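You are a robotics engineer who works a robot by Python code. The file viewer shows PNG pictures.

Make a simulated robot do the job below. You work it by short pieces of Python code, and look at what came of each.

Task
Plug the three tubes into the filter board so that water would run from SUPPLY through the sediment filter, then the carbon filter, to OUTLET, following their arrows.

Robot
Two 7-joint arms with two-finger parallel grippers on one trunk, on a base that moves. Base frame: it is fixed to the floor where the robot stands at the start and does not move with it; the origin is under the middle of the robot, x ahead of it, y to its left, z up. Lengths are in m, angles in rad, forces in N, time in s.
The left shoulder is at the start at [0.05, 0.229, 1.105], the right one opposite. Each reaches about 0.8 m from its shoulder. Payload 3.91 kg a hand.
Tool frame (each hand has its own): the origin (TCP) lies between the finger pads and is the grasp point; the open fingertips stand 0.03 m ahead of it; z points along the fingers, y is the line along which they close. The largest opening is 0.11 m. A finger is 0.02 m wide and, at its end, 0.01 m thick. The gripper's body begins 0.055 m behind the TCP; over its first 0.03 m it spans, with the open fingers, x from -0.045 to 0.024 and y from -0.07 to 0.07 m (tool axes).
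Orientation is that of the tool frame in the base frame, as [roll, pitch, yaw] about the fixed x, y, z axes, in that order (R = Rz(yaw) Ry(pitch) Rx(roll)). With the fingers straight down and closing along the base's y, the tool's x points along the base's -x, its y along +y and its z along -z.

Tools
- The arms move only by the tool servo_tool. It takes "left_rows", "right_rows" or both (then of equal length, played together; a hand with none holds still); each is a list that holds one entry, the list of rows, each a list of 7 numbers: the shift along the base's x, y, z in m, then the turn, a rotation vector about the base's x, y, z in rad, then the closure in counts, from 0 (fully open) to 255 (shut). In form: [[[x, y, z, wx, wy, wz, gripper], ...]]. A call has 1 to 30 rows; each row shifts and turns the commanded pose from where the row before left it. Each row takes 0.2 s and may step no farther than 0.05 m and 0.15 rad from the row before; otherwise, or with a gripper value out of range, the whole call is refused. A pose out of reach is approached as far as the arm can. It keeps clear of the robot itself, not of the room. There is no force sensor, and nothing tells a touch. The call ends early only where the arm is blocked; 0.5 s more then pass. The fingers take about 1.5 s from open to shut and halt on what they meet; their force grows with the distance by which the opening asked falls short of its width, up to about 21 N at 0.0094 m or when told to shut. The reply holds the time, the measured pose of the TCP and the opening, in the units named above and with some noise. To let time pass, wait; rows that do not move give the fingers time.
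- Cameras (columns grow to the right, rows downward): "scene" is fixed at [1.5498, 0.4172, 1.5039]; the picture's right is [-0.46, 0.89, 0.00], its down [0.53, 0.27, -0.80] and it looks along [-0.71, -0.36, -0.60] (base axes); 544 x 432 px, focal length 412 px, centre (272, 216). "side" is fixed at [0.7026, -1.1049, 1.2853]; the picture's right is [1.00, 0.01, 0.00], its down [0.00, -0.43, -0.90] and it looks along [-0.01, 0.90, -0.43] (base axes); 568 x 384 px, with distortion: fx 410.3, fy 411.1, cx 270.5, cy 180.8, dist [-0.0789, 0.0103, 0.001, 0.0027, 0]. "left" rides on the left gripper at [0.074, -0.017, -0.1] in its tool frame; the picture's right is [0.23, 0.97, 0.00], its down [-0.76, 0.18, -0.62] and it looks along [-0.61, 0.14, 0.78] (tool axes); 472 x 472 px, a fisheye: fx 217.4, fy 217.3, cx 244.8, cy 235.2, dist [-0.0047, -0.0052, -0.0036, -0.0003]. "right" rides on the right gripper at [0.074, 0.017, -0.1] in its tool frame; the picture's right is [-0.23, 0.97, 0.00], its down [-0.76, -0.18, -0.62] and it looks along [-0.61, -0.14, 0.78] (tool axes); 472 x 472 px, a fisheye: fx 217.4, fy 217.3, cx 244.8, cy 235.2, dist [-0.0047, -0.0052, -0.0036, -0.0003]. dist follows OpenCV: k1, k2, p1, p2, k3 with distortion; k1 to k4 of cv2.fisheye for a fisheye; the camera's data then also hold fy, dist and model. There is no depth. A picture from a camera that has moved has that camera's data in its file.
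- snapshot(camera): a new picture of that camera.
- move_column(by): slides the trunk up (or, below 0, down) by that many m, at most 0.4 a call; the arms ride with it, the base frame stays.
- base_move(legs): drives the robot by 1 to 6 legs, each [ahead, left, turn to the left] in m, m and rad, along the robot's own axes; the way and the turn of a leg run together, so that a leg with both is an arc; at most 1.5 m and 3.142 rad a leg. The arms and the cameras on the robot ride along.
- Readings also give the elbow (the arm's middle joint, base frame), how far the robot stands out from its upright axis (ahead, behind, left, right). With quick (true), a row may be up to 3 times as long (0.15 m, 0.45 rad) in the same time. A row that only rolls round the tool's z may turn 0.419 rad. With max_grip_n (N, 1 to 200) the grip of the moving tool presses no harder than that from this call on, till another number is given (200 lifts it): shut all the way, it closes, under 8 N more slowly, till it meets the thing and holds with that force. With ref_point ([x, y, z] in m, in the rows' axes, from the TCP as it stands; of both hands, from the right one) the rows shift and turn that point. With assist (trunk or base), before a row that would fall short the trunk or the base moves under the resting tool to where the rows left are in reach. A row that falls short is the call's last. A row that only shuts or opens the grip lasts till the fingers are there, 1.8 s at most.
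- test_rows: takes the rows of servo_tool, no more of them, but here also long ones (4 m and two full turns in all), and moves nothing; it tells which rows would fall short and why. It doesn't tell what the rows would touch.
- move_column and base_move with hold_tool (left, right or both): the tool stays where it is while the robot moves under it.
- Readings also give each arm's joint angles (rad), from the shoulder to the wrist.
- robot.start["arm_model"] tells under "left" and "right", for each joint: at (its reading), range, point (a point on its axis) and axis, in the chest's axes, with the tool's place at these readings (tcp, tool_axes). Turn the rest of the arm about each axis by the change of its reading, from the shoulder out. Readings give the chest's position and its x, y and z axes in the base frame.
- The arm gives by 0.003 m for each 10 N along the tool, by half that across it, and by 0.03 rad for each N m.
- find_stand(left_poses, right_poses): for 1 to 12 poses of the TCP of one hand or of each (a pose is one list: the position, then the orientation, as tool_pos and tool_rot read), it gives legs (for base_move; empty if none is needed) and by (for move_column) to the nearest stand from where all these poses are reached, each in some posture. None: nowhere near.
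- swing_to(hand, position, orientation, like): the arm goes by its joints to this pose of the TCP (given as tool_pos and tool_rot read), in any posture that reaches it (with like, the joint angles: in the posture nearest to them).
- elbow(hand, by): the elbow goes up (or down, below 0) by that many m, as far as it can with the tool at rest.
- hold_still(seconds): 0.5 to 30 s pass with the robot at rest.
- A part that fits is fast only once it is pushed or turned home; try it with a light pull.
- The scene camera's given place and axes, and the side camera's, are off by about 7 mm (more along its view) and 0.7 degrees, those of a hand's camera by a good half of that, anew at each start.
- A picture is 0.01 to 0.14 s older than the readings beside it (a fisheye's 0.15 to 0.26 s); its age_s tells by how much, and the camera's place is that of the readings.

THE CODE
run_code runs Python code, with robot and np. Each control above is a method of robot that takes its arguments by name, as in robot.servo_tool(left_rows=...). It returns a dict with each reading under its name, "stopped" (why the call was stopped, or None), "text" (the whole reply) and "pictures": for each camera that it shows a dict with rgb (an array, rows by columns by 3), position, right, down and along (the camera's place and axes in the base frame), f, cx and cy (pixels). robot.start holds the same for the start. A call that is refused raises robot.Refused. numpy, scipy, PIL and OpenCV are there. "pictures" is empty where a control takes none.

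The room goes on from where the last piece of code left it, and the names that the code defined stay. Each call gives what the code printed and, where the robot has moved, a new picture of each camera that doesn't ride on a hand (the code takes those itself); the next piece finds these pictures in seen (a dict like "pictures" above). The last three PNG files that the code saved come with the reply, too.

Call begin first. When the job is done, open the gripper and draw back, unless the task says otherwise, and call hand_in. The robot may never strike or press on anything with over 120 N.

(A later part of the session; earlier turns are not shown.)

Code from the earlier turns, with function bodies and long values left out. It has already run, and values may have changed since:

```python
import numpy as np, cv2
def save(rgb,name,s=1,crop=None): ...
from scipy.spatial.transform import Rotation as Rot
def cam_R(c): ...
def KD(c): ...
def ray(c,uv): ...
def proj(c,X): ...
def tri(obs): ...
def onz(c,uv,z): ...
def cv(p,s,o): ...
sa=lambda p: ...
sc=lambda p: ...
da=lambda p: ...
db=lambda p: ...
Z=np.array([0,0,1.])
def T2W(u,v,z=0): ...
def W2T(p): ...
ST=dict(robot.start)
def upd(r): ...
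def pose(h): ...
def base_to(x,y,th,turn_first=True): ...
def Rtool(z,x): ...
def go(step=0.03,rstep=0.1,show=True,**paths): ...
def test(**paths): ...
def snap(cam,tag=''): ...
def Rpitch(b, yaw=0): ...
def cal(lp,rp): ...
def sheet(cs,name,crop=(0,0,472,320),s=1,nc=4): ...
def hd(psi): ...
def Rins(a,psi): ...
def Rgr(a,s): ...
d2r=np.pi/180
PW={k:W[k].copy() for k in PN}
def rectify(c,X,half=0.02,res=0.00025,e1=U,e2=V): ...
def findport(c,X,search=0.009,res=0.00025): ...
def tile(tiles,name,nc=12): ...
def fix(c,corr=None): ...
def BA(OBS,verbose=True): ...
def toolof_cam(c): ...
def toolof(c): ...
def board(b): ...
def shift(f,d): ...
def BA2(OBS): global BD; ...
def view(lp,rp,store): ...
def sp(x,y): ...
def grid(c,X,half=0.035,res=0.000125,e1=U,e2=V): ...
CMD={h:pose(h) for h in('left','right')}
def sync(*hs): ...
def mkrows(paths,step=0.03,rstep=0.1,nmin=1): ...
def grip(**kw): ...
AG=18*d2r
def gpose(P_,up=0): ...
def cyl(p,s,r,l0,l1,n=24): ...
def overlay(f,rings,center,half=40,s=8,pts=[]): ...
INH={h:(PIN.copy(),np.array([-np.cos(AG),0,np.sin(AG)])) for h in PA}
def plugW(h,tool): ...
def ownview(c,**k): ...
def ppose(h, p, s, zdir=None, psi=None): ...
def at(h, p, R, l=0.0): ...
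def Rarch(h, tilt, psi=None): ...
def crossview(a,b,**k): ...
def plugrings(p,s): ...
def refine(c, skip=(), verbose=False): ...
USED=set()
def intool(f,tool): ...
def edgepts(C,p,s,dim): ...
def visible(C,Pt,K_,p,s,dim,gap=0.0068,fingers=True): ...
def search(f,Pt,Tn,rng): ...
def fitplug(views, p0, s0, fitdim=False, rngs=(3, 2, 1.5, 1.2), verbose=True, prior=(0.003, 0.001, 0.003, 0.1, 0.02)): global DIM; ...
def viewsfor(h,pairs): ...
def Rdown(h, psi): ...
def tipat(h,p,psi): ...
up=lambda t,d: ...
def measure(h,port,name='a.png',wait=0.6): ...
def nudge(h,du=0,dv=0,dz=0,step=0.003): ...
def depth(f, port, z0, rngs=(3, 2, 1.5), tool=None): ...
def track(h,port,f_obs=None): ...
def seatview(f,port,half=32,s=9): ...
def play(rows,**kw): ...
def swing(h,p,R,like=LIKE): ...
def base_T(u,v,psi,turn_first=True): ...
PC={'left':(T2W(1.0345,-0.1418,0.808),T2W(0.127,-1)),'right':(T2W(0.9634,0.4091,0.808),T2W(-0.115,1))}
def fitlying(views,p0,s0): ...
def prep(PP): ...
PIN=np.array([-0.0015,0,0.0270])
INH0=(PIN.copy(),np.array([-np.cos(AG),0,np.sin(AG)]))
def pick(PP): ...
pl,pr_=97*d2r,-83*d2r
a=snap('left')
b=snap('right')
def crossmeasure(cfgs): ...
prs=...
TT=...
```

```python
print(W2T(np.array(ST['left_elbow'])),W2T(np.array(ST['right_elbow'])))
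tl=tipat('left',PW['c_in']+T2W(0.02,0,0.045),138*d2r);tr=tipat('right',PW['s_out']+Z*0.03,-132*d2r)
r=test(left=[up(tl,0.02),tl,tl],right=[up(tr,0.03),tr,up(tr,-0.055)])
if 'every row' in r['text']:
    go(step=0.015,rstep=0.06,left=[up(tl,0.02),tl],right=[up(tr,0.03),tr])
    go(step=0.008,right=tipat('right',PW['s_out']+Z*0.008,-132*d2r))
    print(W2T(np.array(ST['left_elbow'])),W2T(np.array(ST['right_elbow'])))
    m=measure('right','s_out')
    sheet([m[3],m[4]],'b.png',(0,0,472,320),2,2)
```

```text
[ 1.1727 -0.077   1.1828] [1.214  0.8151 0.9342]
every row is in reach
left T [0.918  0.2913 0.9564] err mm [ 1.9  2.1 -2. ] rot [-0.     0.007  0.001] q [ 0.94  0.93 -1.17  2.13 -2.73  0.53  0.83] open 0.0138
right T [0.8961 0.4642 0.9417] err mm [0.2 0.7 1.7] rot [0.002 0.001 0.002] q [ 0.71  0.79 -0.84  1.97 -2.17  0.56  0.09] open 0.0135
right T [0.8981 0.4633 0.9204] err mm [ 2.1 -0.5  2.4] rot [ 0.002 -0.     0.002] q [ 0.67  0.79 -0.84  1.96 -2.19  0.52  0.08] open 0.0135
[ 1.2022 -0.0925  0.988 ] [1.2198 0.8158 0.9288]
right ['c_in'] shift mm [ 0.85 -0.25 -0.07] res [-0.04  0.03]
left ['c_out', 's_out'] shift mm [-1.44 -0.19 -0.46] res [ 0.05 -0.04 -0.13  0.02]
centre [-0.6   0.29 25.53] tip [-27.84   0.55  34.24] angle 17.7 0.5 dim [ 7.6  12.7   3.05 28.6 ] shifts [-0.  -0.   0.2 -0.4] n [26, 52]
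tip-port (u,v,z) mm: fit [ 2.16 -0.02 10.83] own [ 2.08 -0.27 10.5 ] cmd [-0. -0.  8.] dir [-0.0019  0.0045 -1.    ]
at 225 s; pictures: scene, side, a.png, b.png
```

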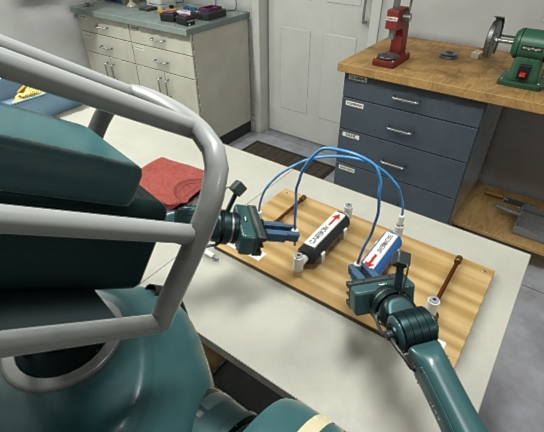

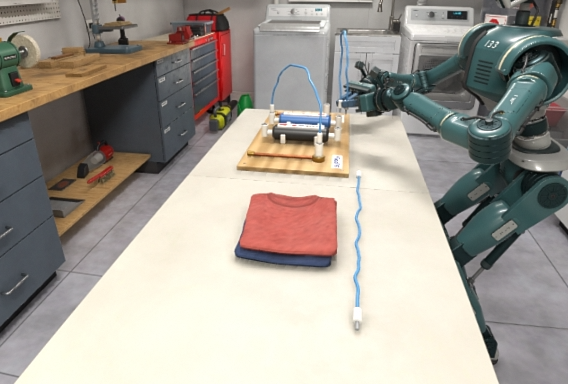

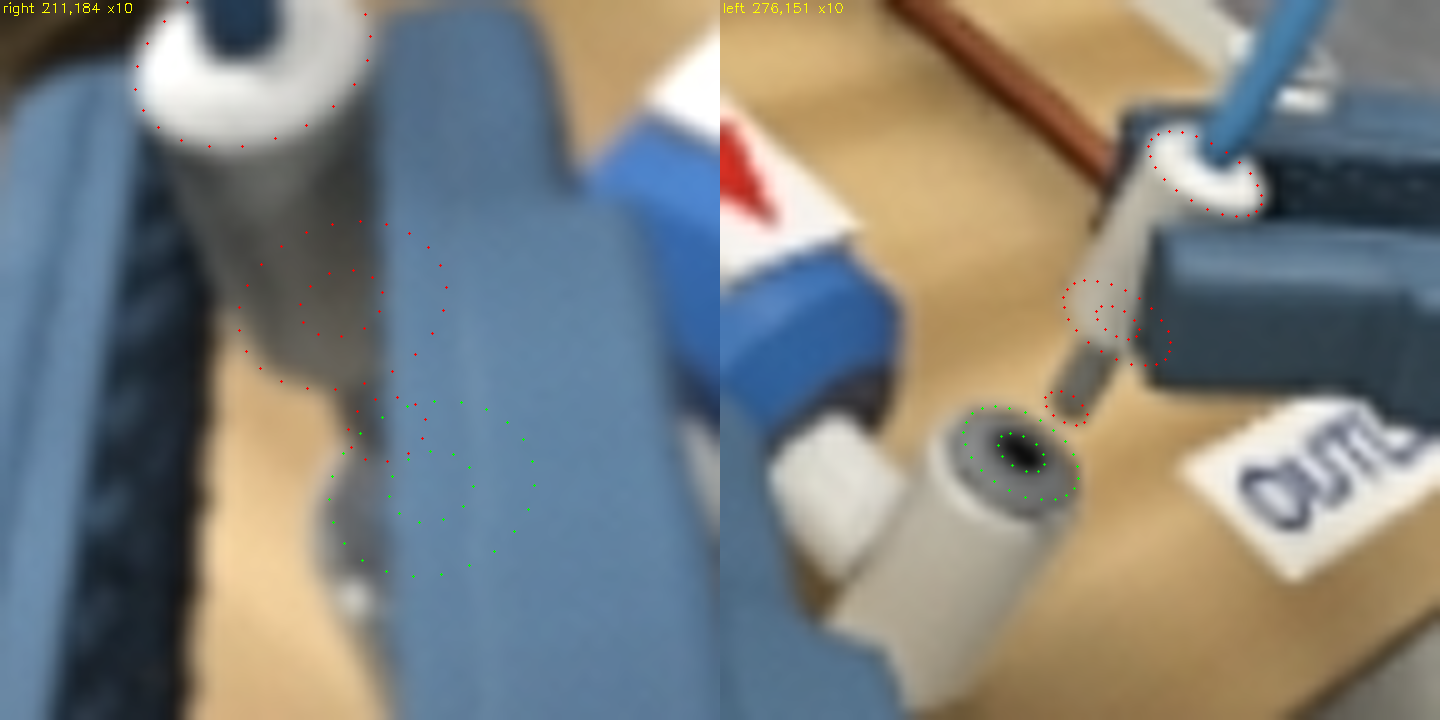

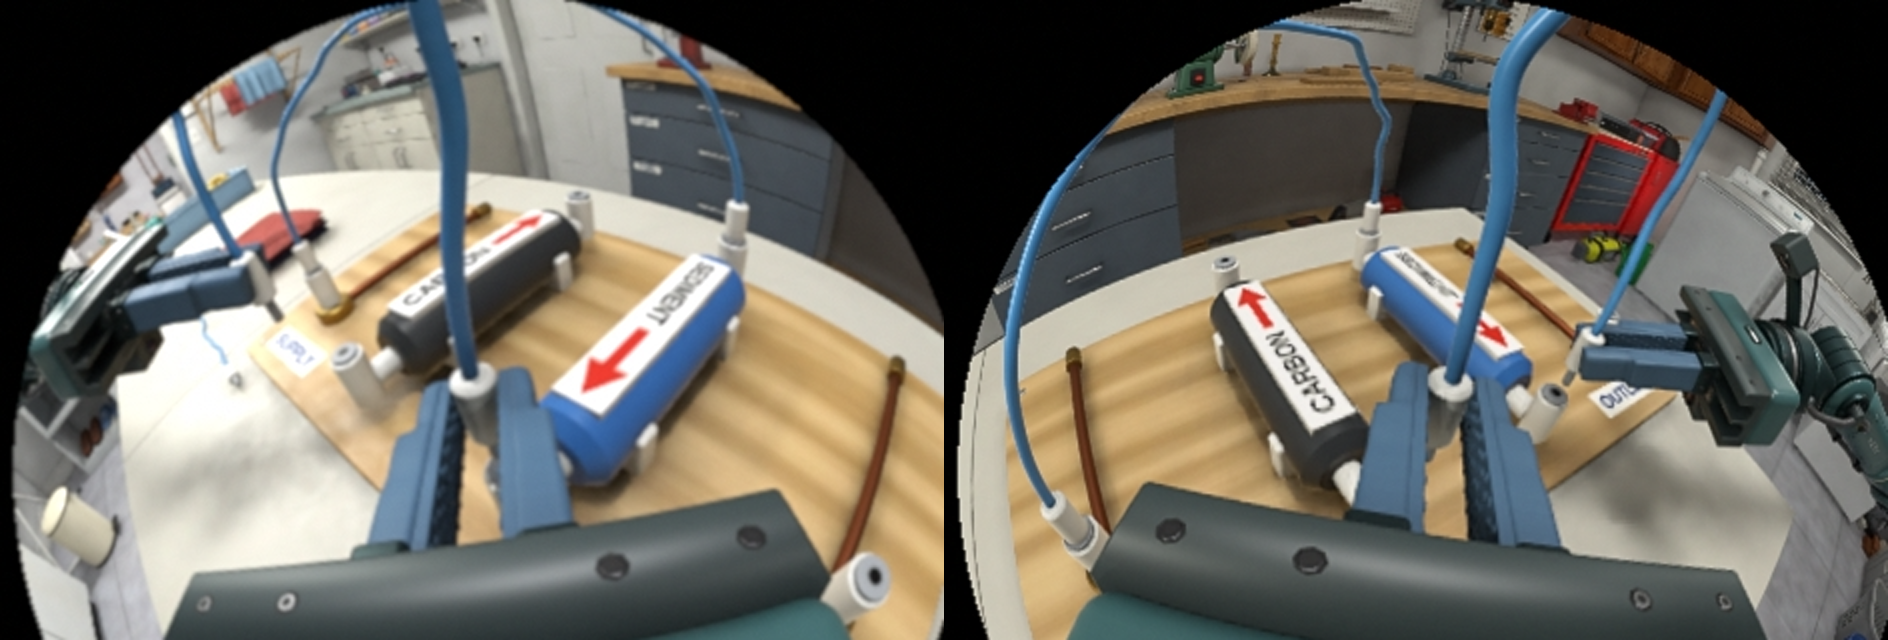

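```python
def align(h,port,m,tol=0.0006):
    for it in range(4):
        e=W2T(m[0])*1e3
        nudge(h,-e[0],-e[1],3.5-e[2])
        m=measure(h,port,'b.png')
        if np.hypot(*m[0][:2])<tol: return m,True
    return m,False
def push(h,port,steps,name='a.png'):
    TT=[]
    for dz in steps:
        nudge(h,0,0,dz,step=0.0015);upd(robot.hold_still(seconds=0.5));TT.append(track(h,port))
    tile([t[0] for t in TT]+[t[1] for t in TT],name,len(TT))
m,ok=align('right','s_out',m)
if ok: push('right','s_out',(-6,-3,-3,-3))
```

```text
right ['c_in'] shift mm [ 0.05 -0.14  0.19] res [-0.02 -0.01]
left ['c_out'] shift mm [-0.24 -0.57  0.02] res [-0.06  0.  ]
centre [-0.73  0.2  25.83] tip [-27.93   0.32  34.68] angle 18.0 0.3 dim [ 7.6  12.7   3.05 28.6 ] shifts [-0. -0.  1. -0.] n [26, 50]
tip-port (u,v,z) mm: fit [-1.57 -0.33  2.58] own [-1.55 -0.14  2.47] cmd [-2.16  0.02  0.67] dir [-0.0011 -0.0019 -1.    ]
right ['c_in'] shift mm [ 0.49 -0.35  0.24] res [-0.05  0.  ]
left ['c_out', 's_out'] shift mm [-1.38 -0.41 -0.45] res [-0.    0.06 -0.08 -0.05]
centre [-0.68  0.21 25.75] tip [-27.88   0.34  34.59] angle 18.0 0.3 dim [ 7.6  12.7   3.05 28.6 ] shifts [-0.  -0.   0.6 -0.2] n [27, 52]
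tip-port (u,v,z) mm: fit [-0.63  0.41  3.96] own [-0.65  0.55  3.77] cmd [-0.59  0.35  1.59] dir [-0.0008 -0.0016 -1.    ]
right ['c_in'] shift mm [ 0.23 -0.14  0.07] res [-0.02  0.  ]
left ['c_out', 's_out'] shift mm [-1.3  -0.4  -0.34] res [-0.02  0.09 -0.06 -0.08]
centre [-0.63  0.26 25.66] tip [-27.82   0.42  34.52] angle 18.1 0.3 dim [ 7.6  12.7   3.05 28.6 ] shifts [-0.  -0.   0.4 -0.3] n [26, 52]
tip-port (u,v,z) mm: fit [ 0.21 -0.27  4.16] own [ 0.22 -0.22  3.89] cmd [ 0.05 -0.06  1.12] dir [-0.0027 -0.0016 -1.    ]
cmd tip z -4.9  read [-1.1  1.1 -3.3]  seen tip z -2.7 side -0.6 (q 88) rot [ 0.003  0.003 -0.   ] open 0.0135
cmd tip z -7.9  read [-0.9  0.8 -4.7]  seen tip z -4.1 side -0.9 (q 91) rot [ 0.002  0.007 -0.002] open 0.0135
cmd tip z -10.9  read [-1.4 -0.6 -7. ]  seen tip z -5.2 side -0.9 (q 86) rot [-0.002  0.012  0.001] open 0.0135
cmd tip z -13.9  read [ -1.1   0.2 -10. ]  seen tip z -8.6 side -0.9 (q 90) rot [ 0.002  0.006 -0.   ] open 0.0135
at 234 s; pictures: scene, side, b.png, a.png
```

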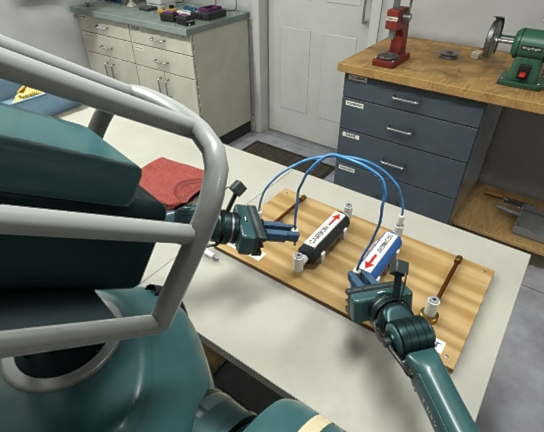

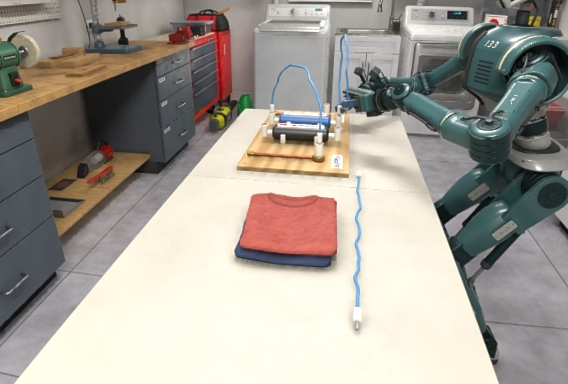

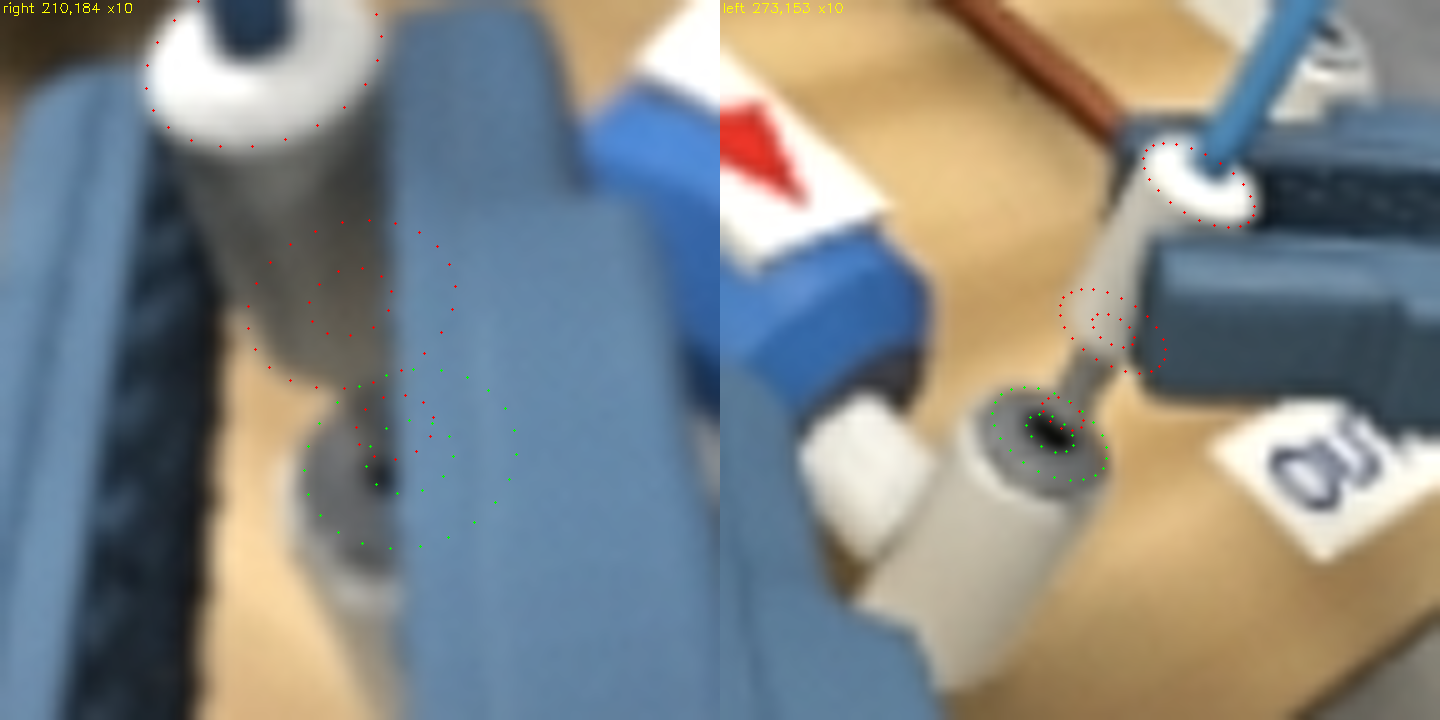

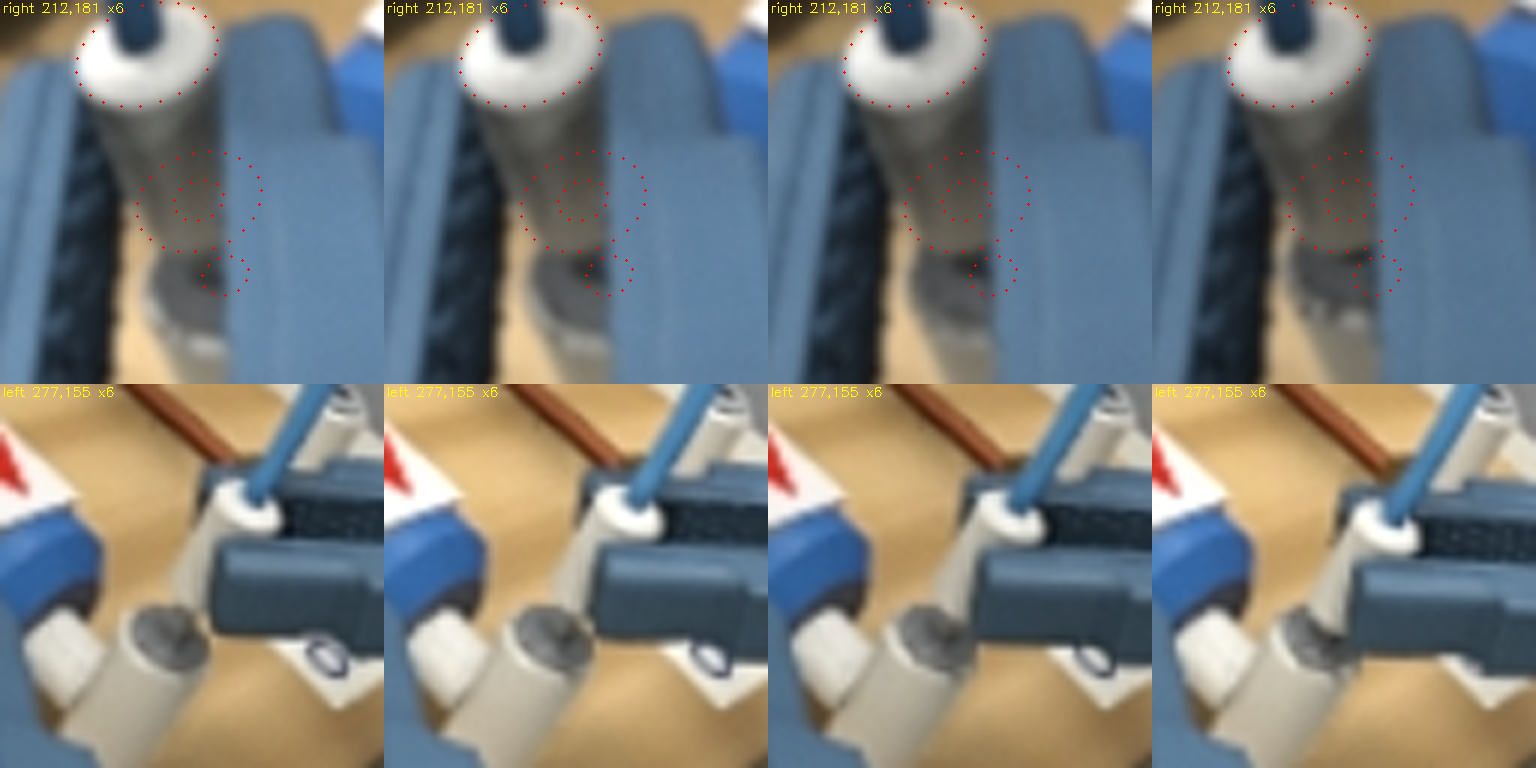

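```python
push('right','s_out',(-3,-3,-2,-2))
```

```text
cmd tip z -16.9  read [ -1.   -0.3 -11.1]  seen tip z -9.9 side -1.2 (q 88) rot [-0.004  0.014  0.003] open 0.0135
cmd tip z -19.9  read [ -0.2  -0.1 -11.2]  seen tip z -10.8 side -1.2 (q 86) rot [-0.004  0.02   0.001] open 0.0135
cmd tip z -21.9  read [ -0.5   0.3 -12.1]  seen tip z -11.3 side -1.2 (q 89) rot [-0.005  0.023 -0.002] open 0.0135
cmd tip z -23.9  read [ -0.7   0.6 -16.7]  seen tip z -15.3 side -0.9 (q 88) rot [-0.004  0.021 -0.001] open 0.0135
at 239 s; pictures: scene, side, a.png
```

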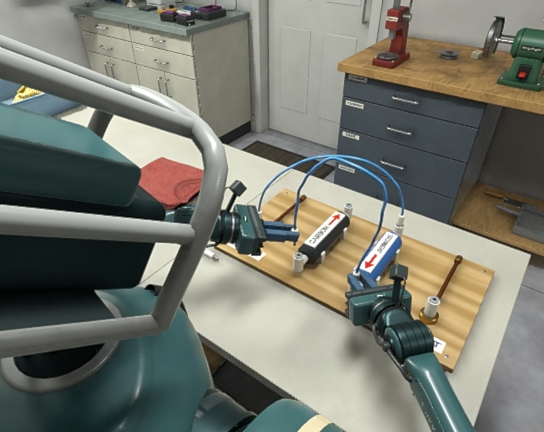

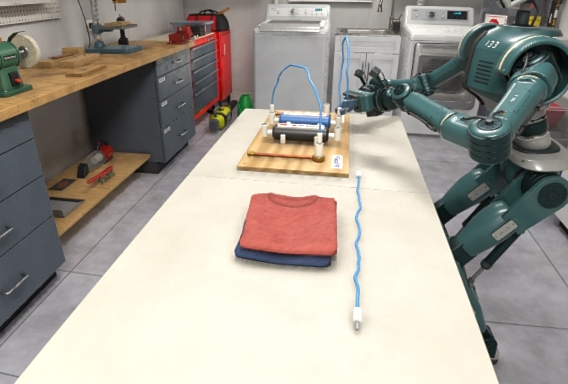

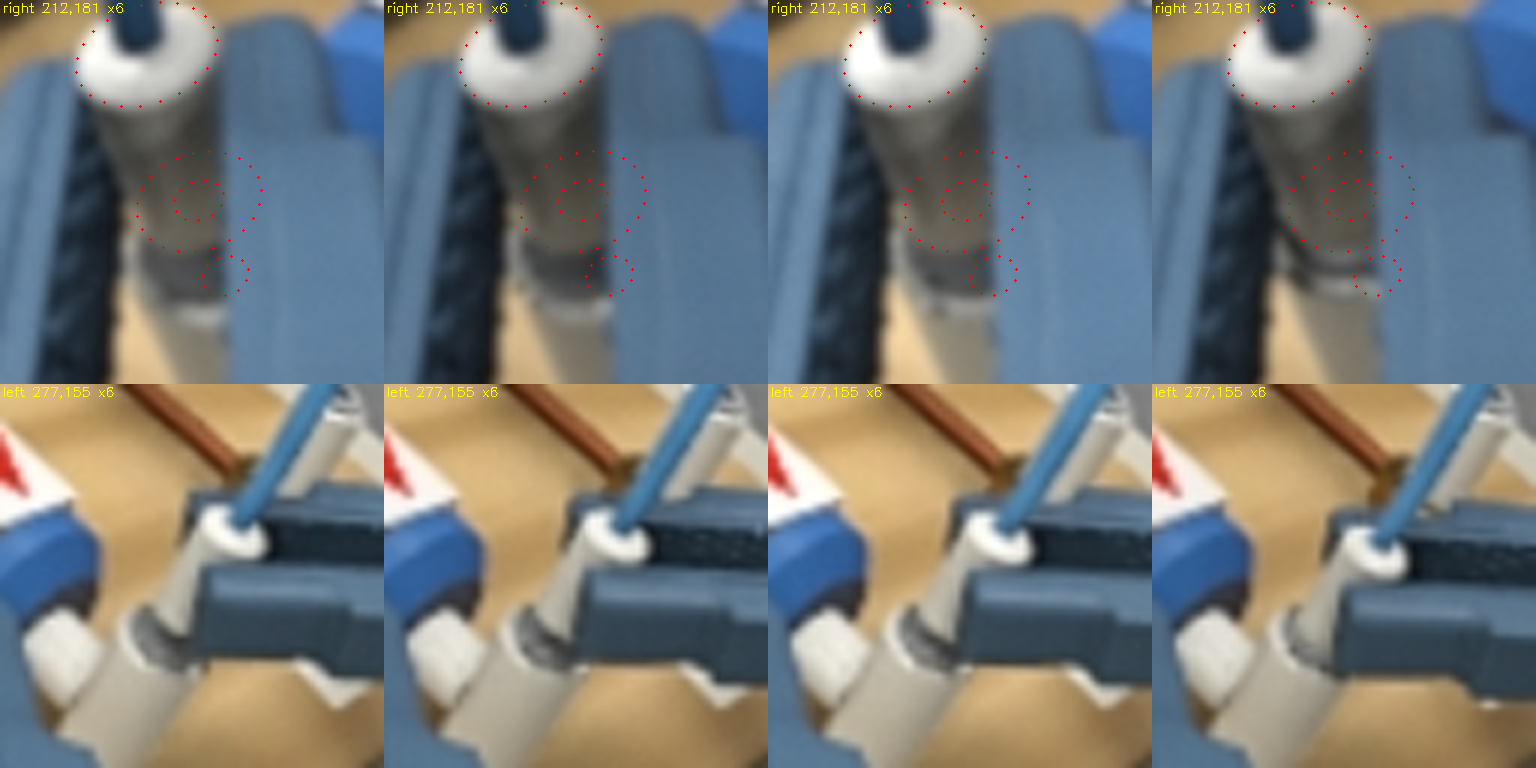

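```python
push('right','s_out',(-1.5,7.5,4,-3))
```

```text
cmd tip z -25.4  read [ -0.7   0.1 -16.7]  seen tip z -15.3 side -0.9 (q 93) rot [-0.008  0.019  0.002] open 0.0135
cmd tip z -17.9  read [ -0.6   0.1 -16. ]  seen tip z -15.6 side -0.6 (q 94) rot [0.001 0.002 0.   ] open 0.0135
cmd tip z -13.9  read [ -0.4   0.3 -16.3]  seen tip z -15.1 side -0.0 (q 89) rot [ 0.006 -0.007  0.   ] open 0.0135
cmd tip z -16.9  read [ -0.5   0.4 -16.5]  seen tip z -15.5 side -0.3 (q 86) rot [0.003 0.002 0.001] open 0.0135
at 244 s; pictures: scene, side, a.png
```

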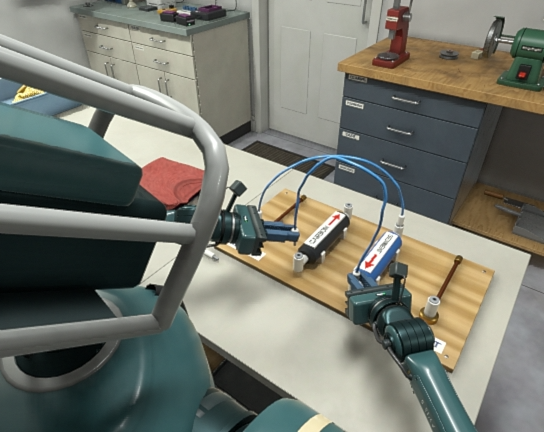

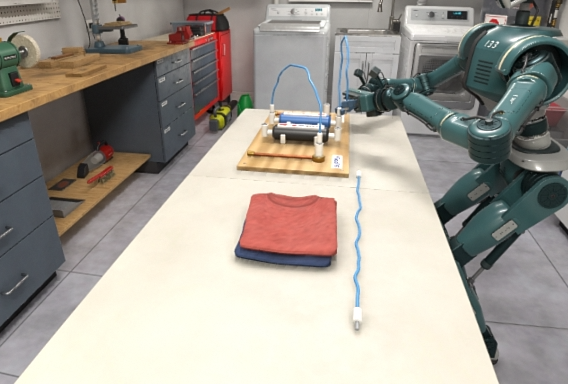

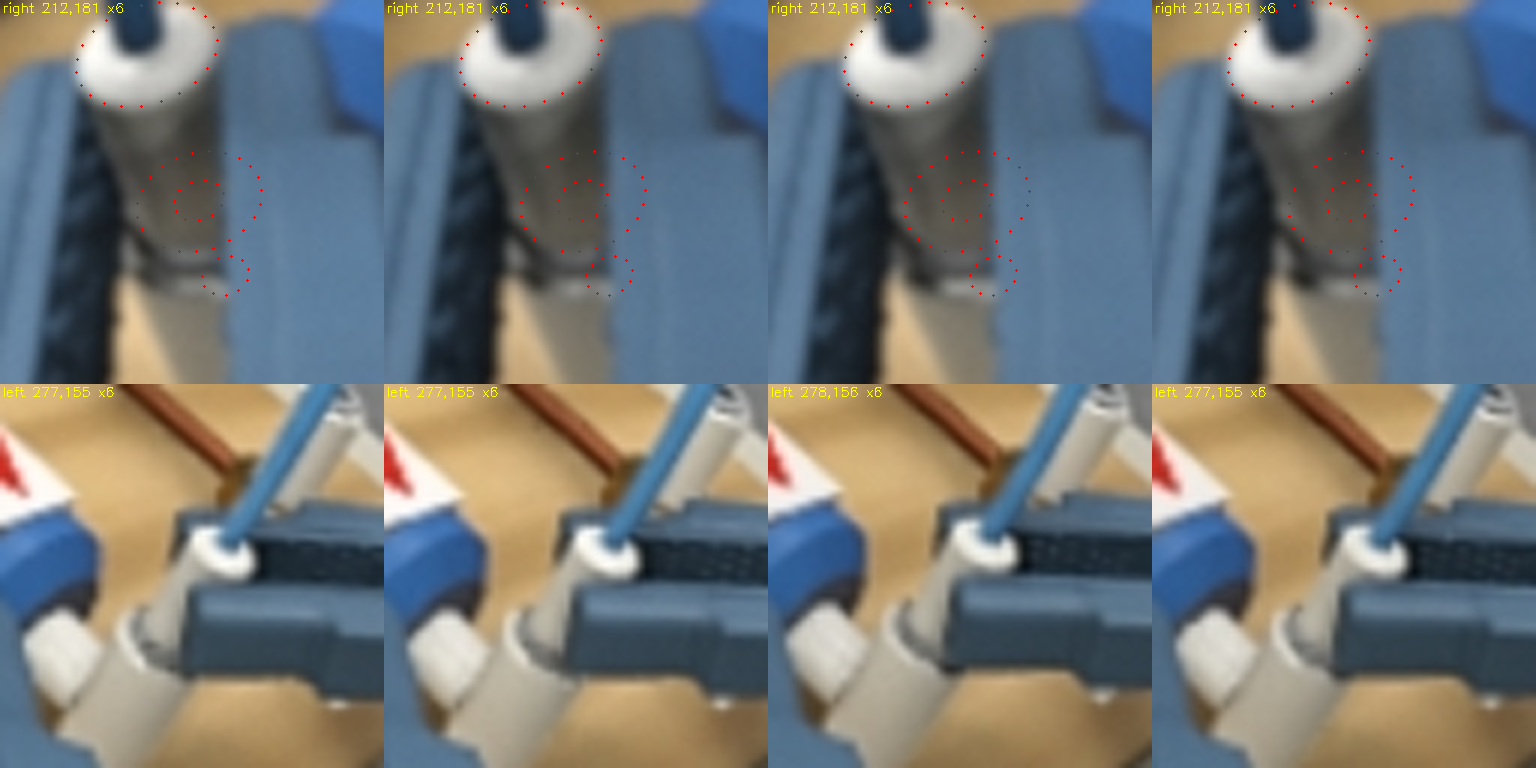

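```python
USED.add('s_out')
grip(right=0.045)
p,R=CMD['right']
go(step=0.01,right=(p-hd(-132*d2r)*0.035+Z*0.004,R))
upd(robot.hold_still(seconds=0.6))
a=refine(snap('left'));b=refine(snap('right'))
print(depth(a,'s_out',0.0254),depth(b,'s_out',0.0254))
tile([seatview(a,'s_out'),seatview(b,'s_out')],'c.png',2)
p,R=CMD['right']
go(step=0.015,right=[(T2W(0.95,0.50,0.93),R),(T2W(0.955,0.44,0.94),R)])
go(step=0.01,left=[tipat('left',PW['c_in']+Z*0.025,138*d2r),tipat('left',PW['c_in']+Z*0.008,138*d2r)])
m=measure('left','c_in')
sheet([m[3],m[4]],'b.png',(0,0,472,320),2,2)
```

```text
{'right': 0.0446}
right T [0.9193 0.4915 0.8993] err mm [0.2 2.1 2.1] rot [ 0.    -0.002 -0.001] q [ 0.59  0.91 -0.85  2.01 -2.15  0.41  0.04] open 0.0446
(np.float64(42.899768786514585), np.float64(0.025799999999999983), np.float64(-0.0003000000000000008)) (np.float64(54.304656241281144), np.float64(0.025999999999999985), np.float64(-0.0003000000000000008))
right T [0.9537 0.4396 0.9418] err mm [-1.4 -0.2  1.8] rot [-0.001  0.001 -0.002] q [ 0.55  0.76 -0.74  2.19 -2.42  0.69  0.28] open 0.0446
left T [0.8958 0.2908 0.9227] err mm [-0.4  2.   1.3] rot [-0.     0.006  0.002] q [ 0.83  0.86 -1.09  2.01 -2.69  0.47  0.69] open 0.0138
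left ['c_out'] shift mm [ 0.05 -0.93 -1.  ] res [-0.05  0.09]
right ['c_in', 'outlet'] shift mm [ 0.14  0.04 -0.13] res [-0.    0.02  0.    0.  ]
centre [-4.11  0.12 26.6 ] tip [-31.39  -0.26  35.21] angle 17.5 -0.8 dim [ 7.6  12.7   3.05 28.6 ] shifts [ 0.  -0.  -0.7 -0.4] n [18, 34]
tip-port (u,v,z) mm: fit [-0.24  1.76  8.5 ] own [-0.    1.65  7.93] cmd [-0.  0.  8.] dir [-0.0192  0.0088 -0.9998]
at 251 s; pictures: scene, side, c.png, a.png, b.png
```

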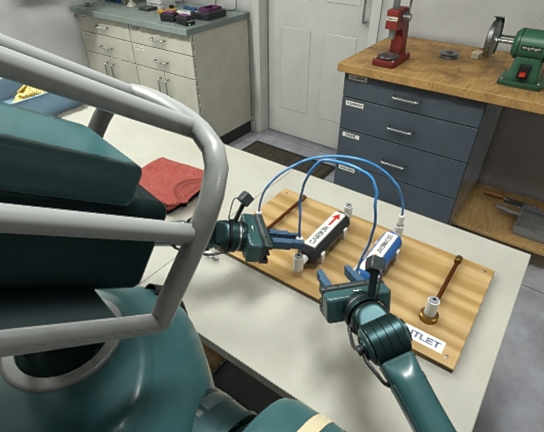

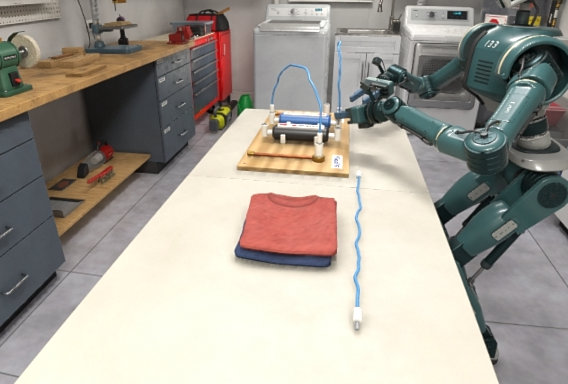

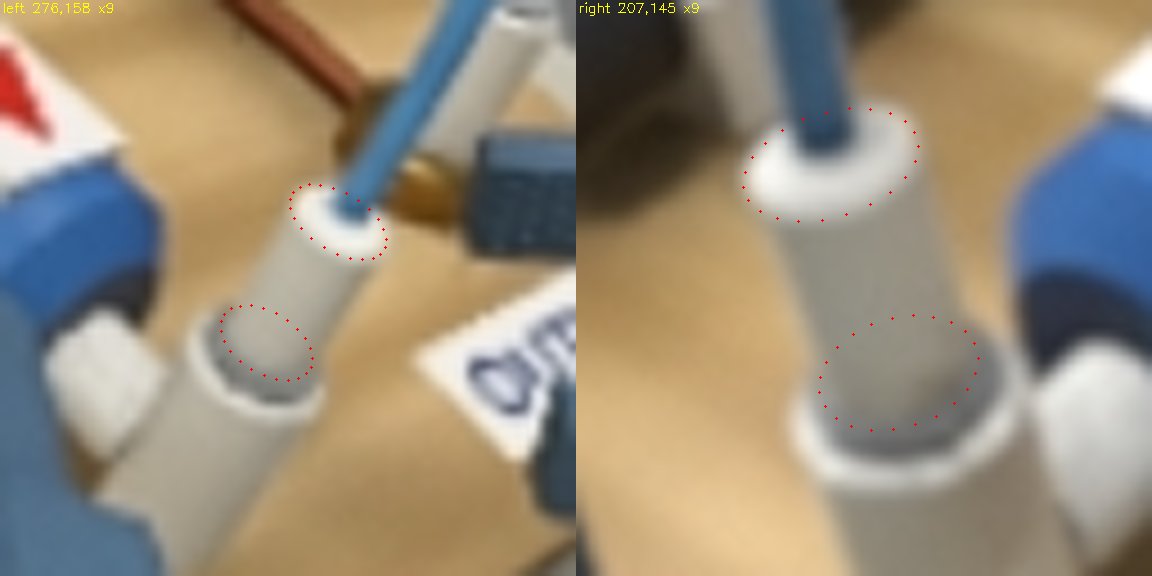

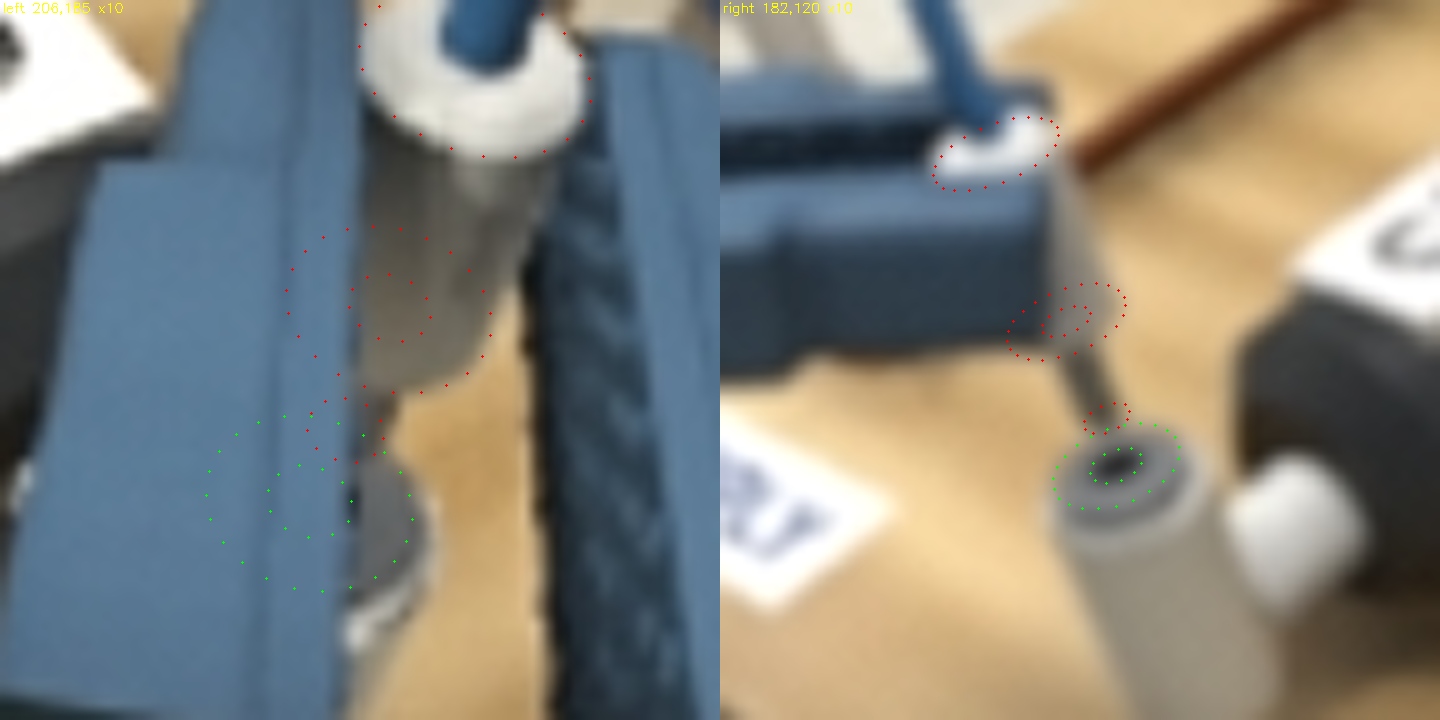

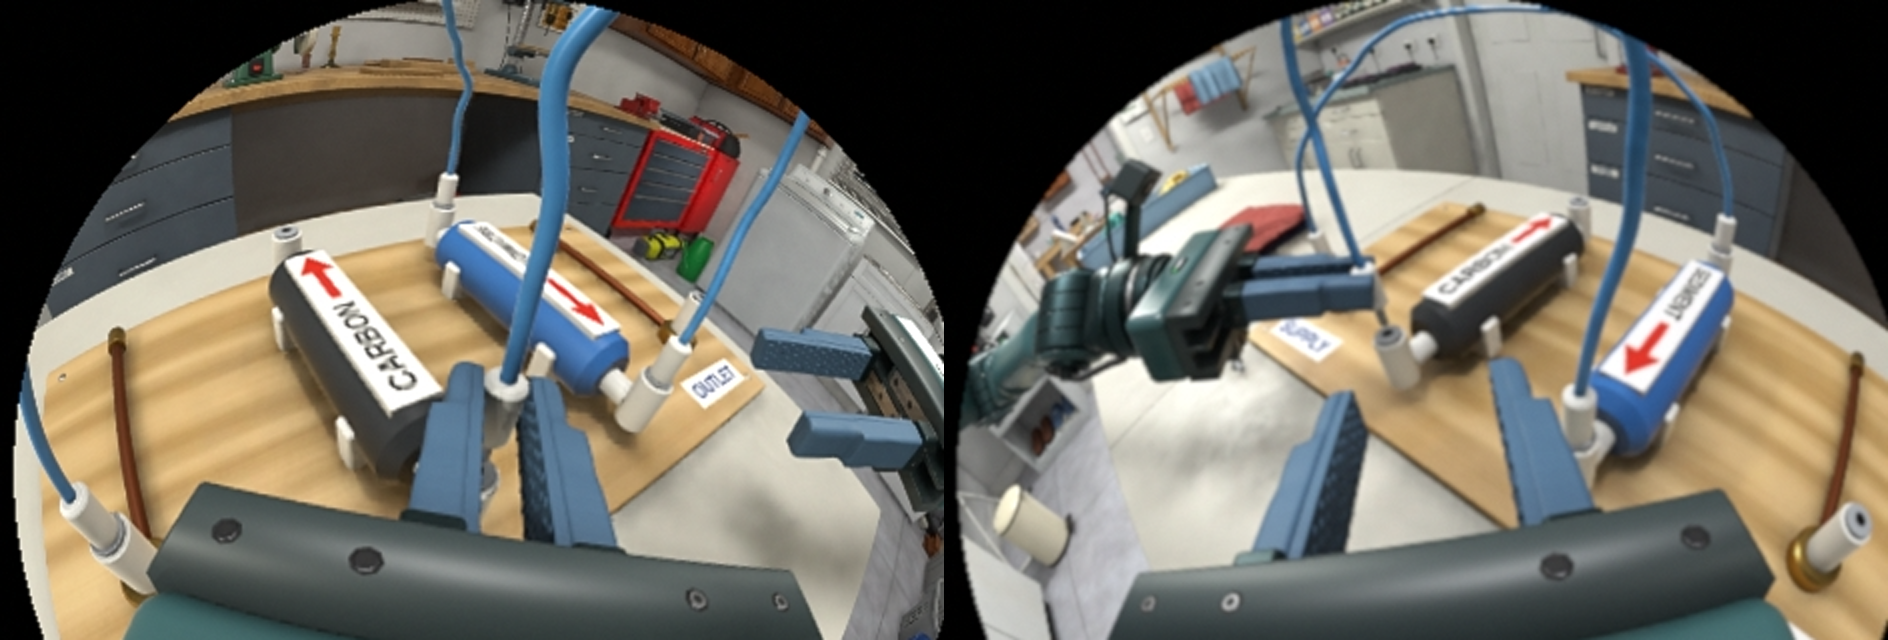

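```python
p,s=m[2];s=(s+INH['left'][1]);INH['left']=((p+INH['left'][0])/2,s/np.linalg.norm(s))
r=test(left=up(CMD['left'],-0.035))
if 'every row' in r['text']:
    m,ok=align('left','c_in',m)
    if ok: push('left','c_in',(-6,-3,-3,-3))
print(ST['left_joint angles'])
```

```text
every row is in reach
right ['outlet'] shift mm [ 0.22  0.21 -0.04] res [0.01 0.02]
centre [-4.22  0.19 26.87] tip [-31.49  -0.06  35.48] angle 17.5 -0.5 dim [ 7.6  12.7   3.05 28.6 ] shifts [-0.  -0.  -0.7  0.4] n [16, 36]
tip-port (u,v,z) mm: fit [-0.53  0.16  4.57] own [-0.38 -0.21  4.46] cmd [ 0.12 -1.7   3.28] dir [-0.0177  0.0138 -0.9997]
cmd tip z -2.7  read [ 0.7  0.9 -1.5]  seen tip z -0.3 side 0.3 (q 68) rot [-0.     0.005  0.002] open 0.0138
cmd tip z -5.7  read [ 0.8  0.7 -4.2]  seen tip z -2.4 side 0.6 (q 63) rot [0.006 0.006 0.002] open 0.0138
cmd tip z -8.7  read [ 0.2  0.6 -6.4]  seen tip z -4.2 side 0.6 (q 55) rot [ 0.005  0.008 -0.001] open 0.0138
cmd tip z -11.7  read [ 1.2  1.  -9.2]  seen tip z -7.0 side 0.6 (q 53) rot [0.006 0.009 0.001] open 0.0138
[0.7, 0.824, -0.986, 1.984, -2.658, 0.447, 0.564]
at 258 s; pictures: scene, side, b.png, a.png
```

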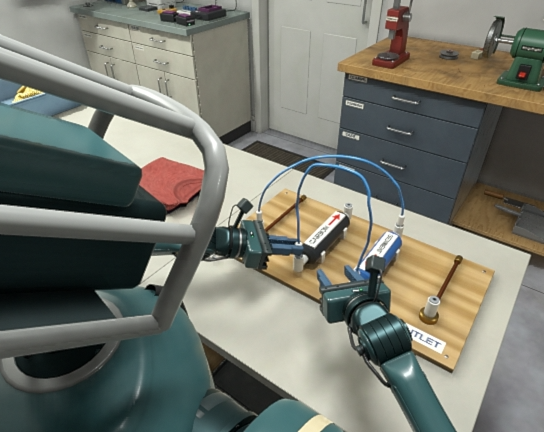

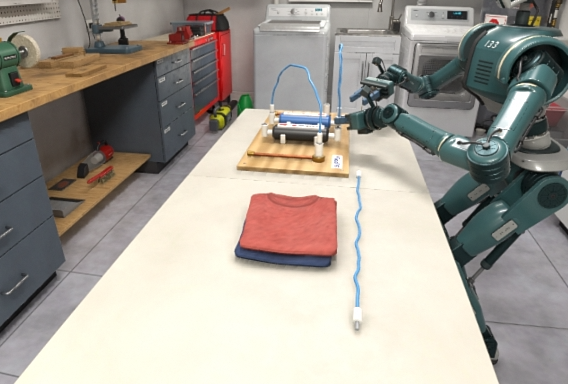

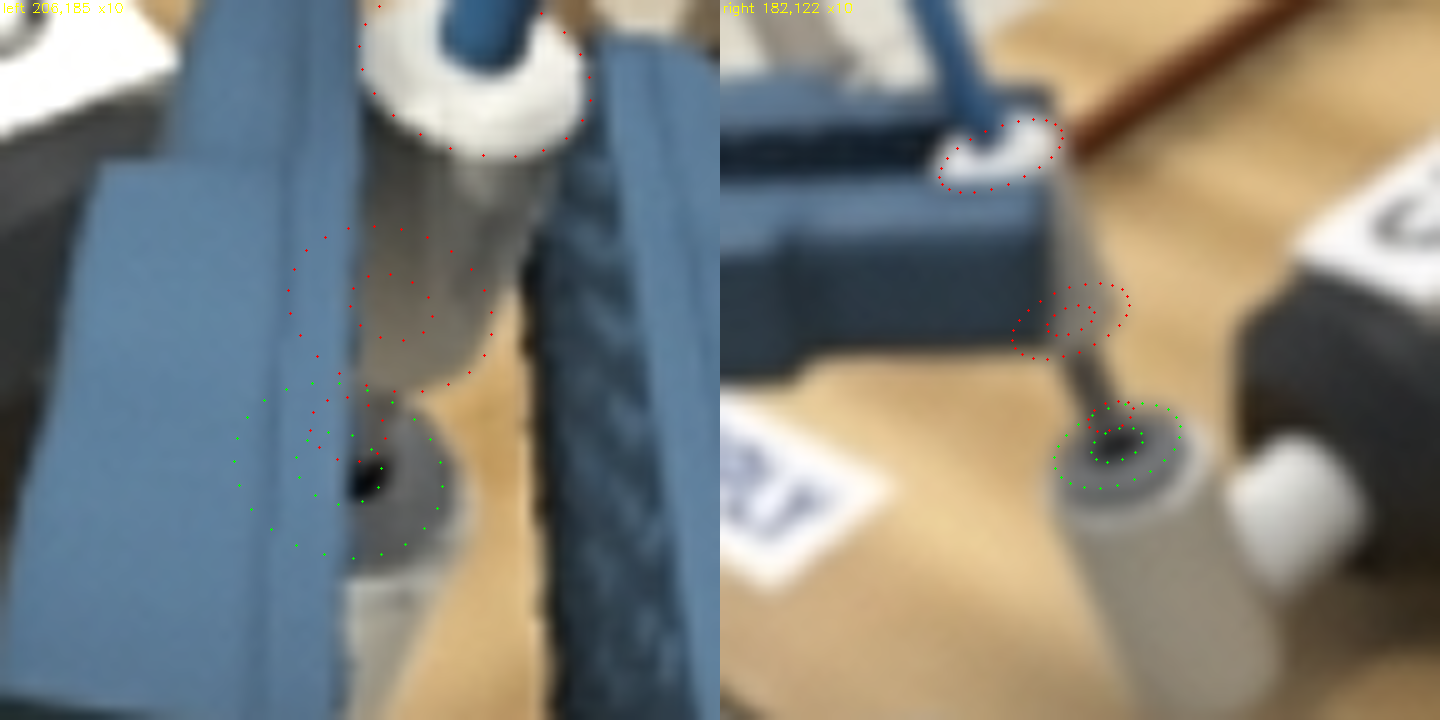

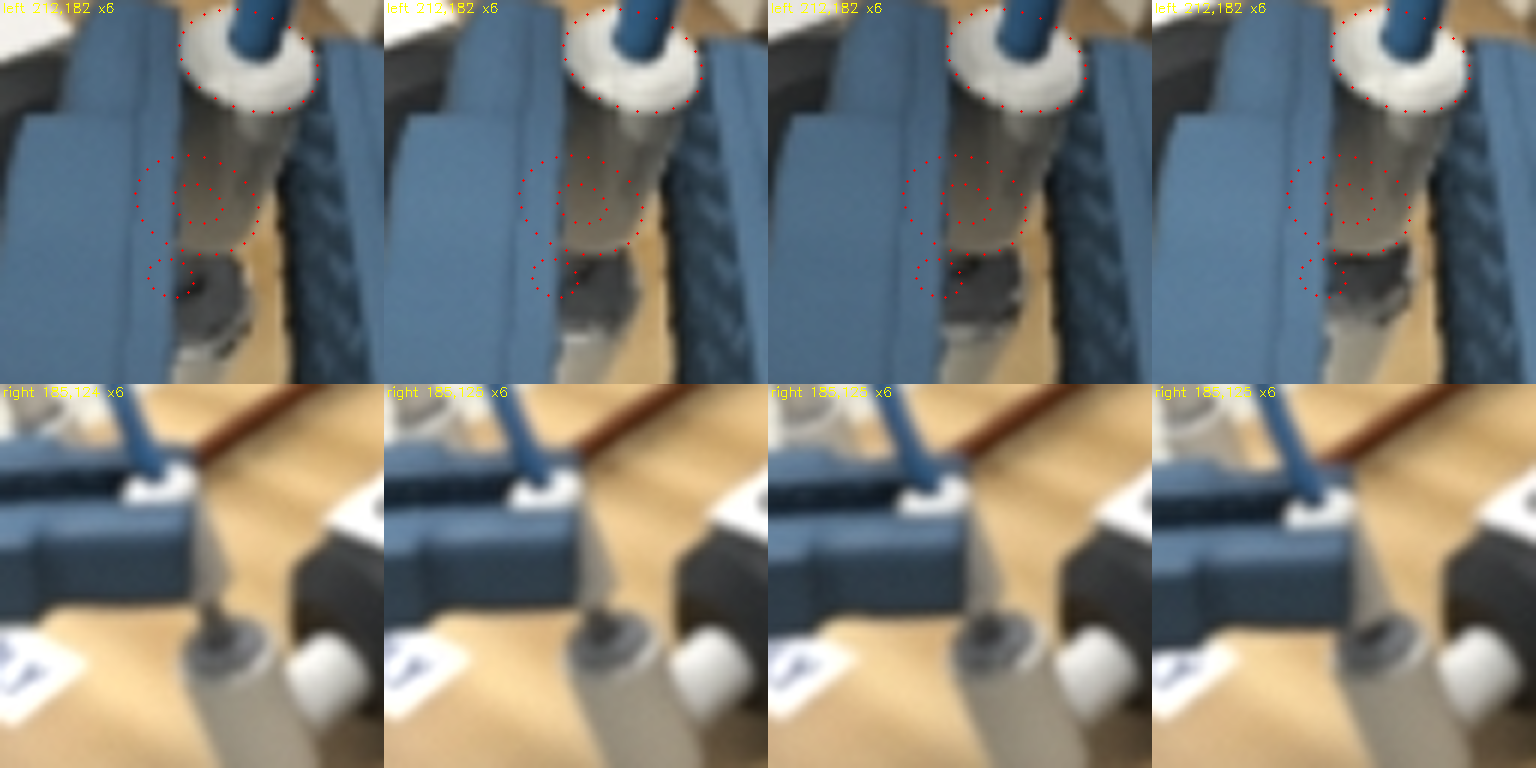

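```python
push('left','c_in',(-3,-3,-2,-2))
```

```text
cmd tip z -14.7  read [ 0.9  0.6 -9.8]  seen tip z -8.4 side 0.9 (q 49) rot [0.008 0.014 0.   ] open 0.0138
cmd tip z -17.7  read [  0.6   0.5 -11.7]  seen tip z -10.1 side 0.9 (q 53) rot [ 0.007  0.014 -0.   ] open 0.0138
cmd tip z -19.7  read [  1.6   0.6 -12. ]  seen tip z -10.4 side 0.9 (q 52) rot [ 0.013  0.016 -0.002] open 0.0138
cmd tip z -21.7  read [ -0.3   0.2 -12.9]  seen tip z -11.1 side 0.9 (q 52) rot [0.012 0.019 0.   ] open 0.0138
at 262 s; pictures: scene, side, a.png
```

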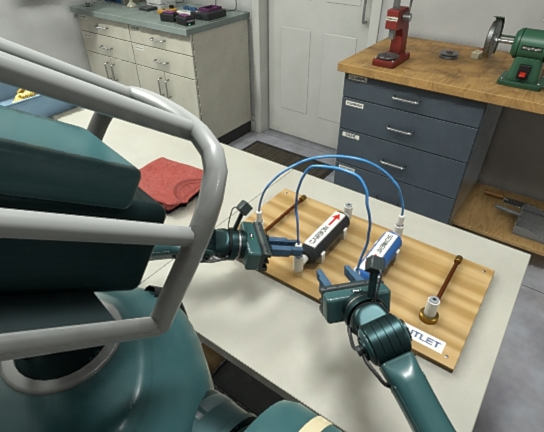

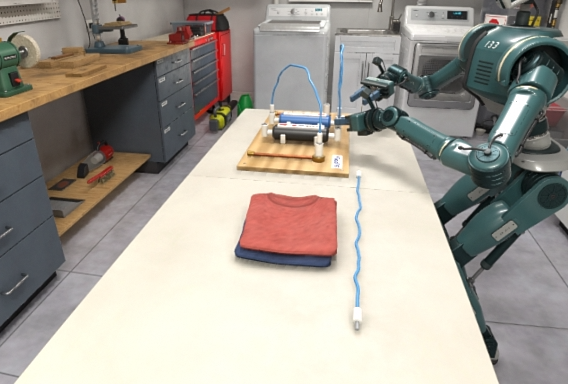

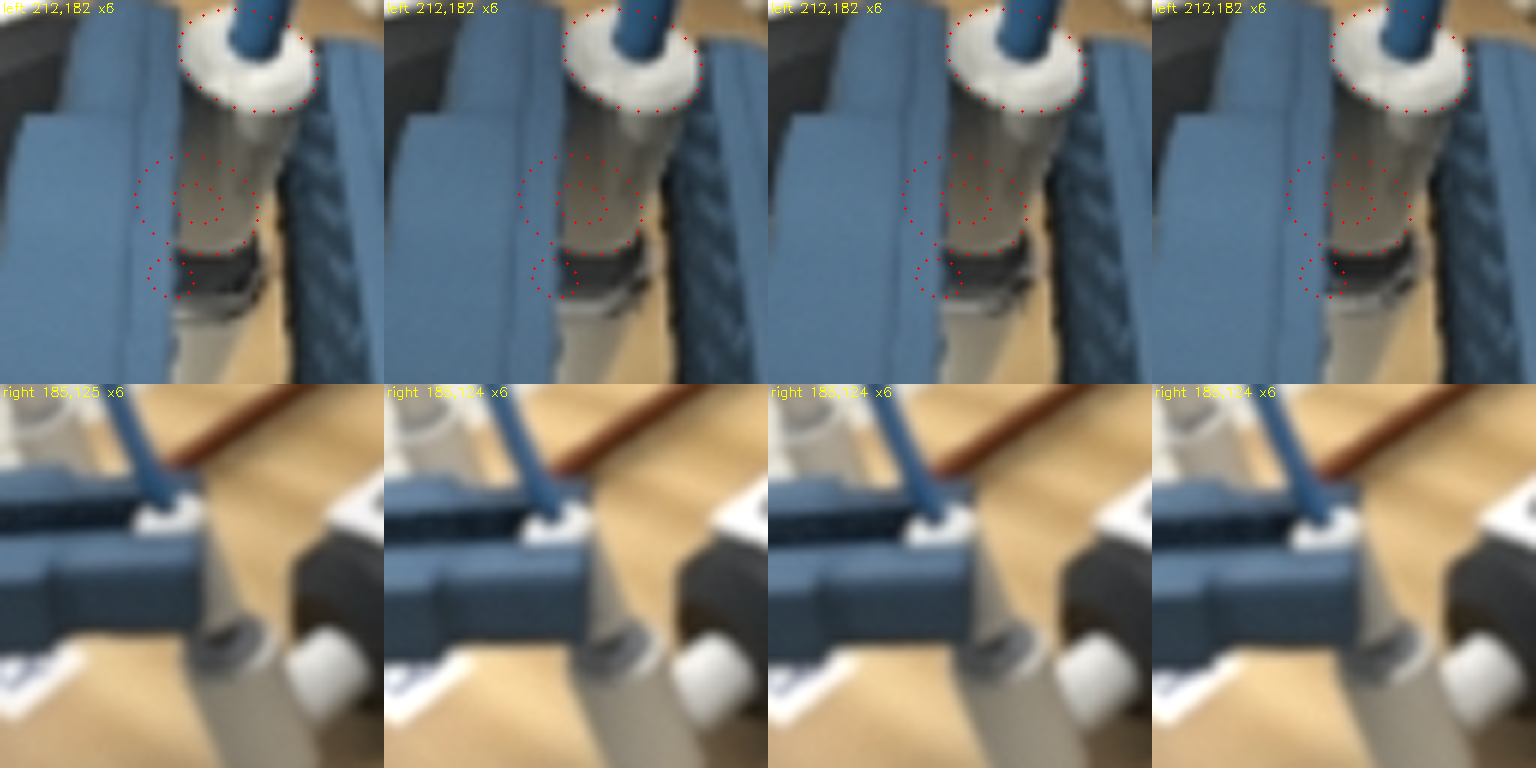

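```python
def untilt(h,w):
    p,R=CMD[h];tip=p+R@(INH[h][0]+INH[h][1]*0.018);dR=Rot.from_rotvec(w).as_matrix()
    go(step=0.0015,rstep=0.006,show=False,**{h:(tip+dR@(p-tip),dR@R)})
untilt('left',[-0.008,-0.013,0])
push('left','c_in',(-0.1,-1.5,-1.5))
```

```text
cmd tip z -21.8  read [ -0.    1.  -16.1]  seen tip z -14.9 side 0.3 (q 51) rot [0.009 0.012 0.005] open 0.0138
cmd tip z -23.3  read [  0.2   0.4 -16.3]  seen tip z -15.1 side 0.3 (q 51) rot [0.011 0.015 0.005] open 0.0138
cmd tip z -24.8  read [ -0.2   0.9 -16. ]  seen tip z -15.0 side 0.3 (q 51) rot [0.015 0.018 0.004] open 0.0138
at 266 s; pictures: scene, side, a.png
```

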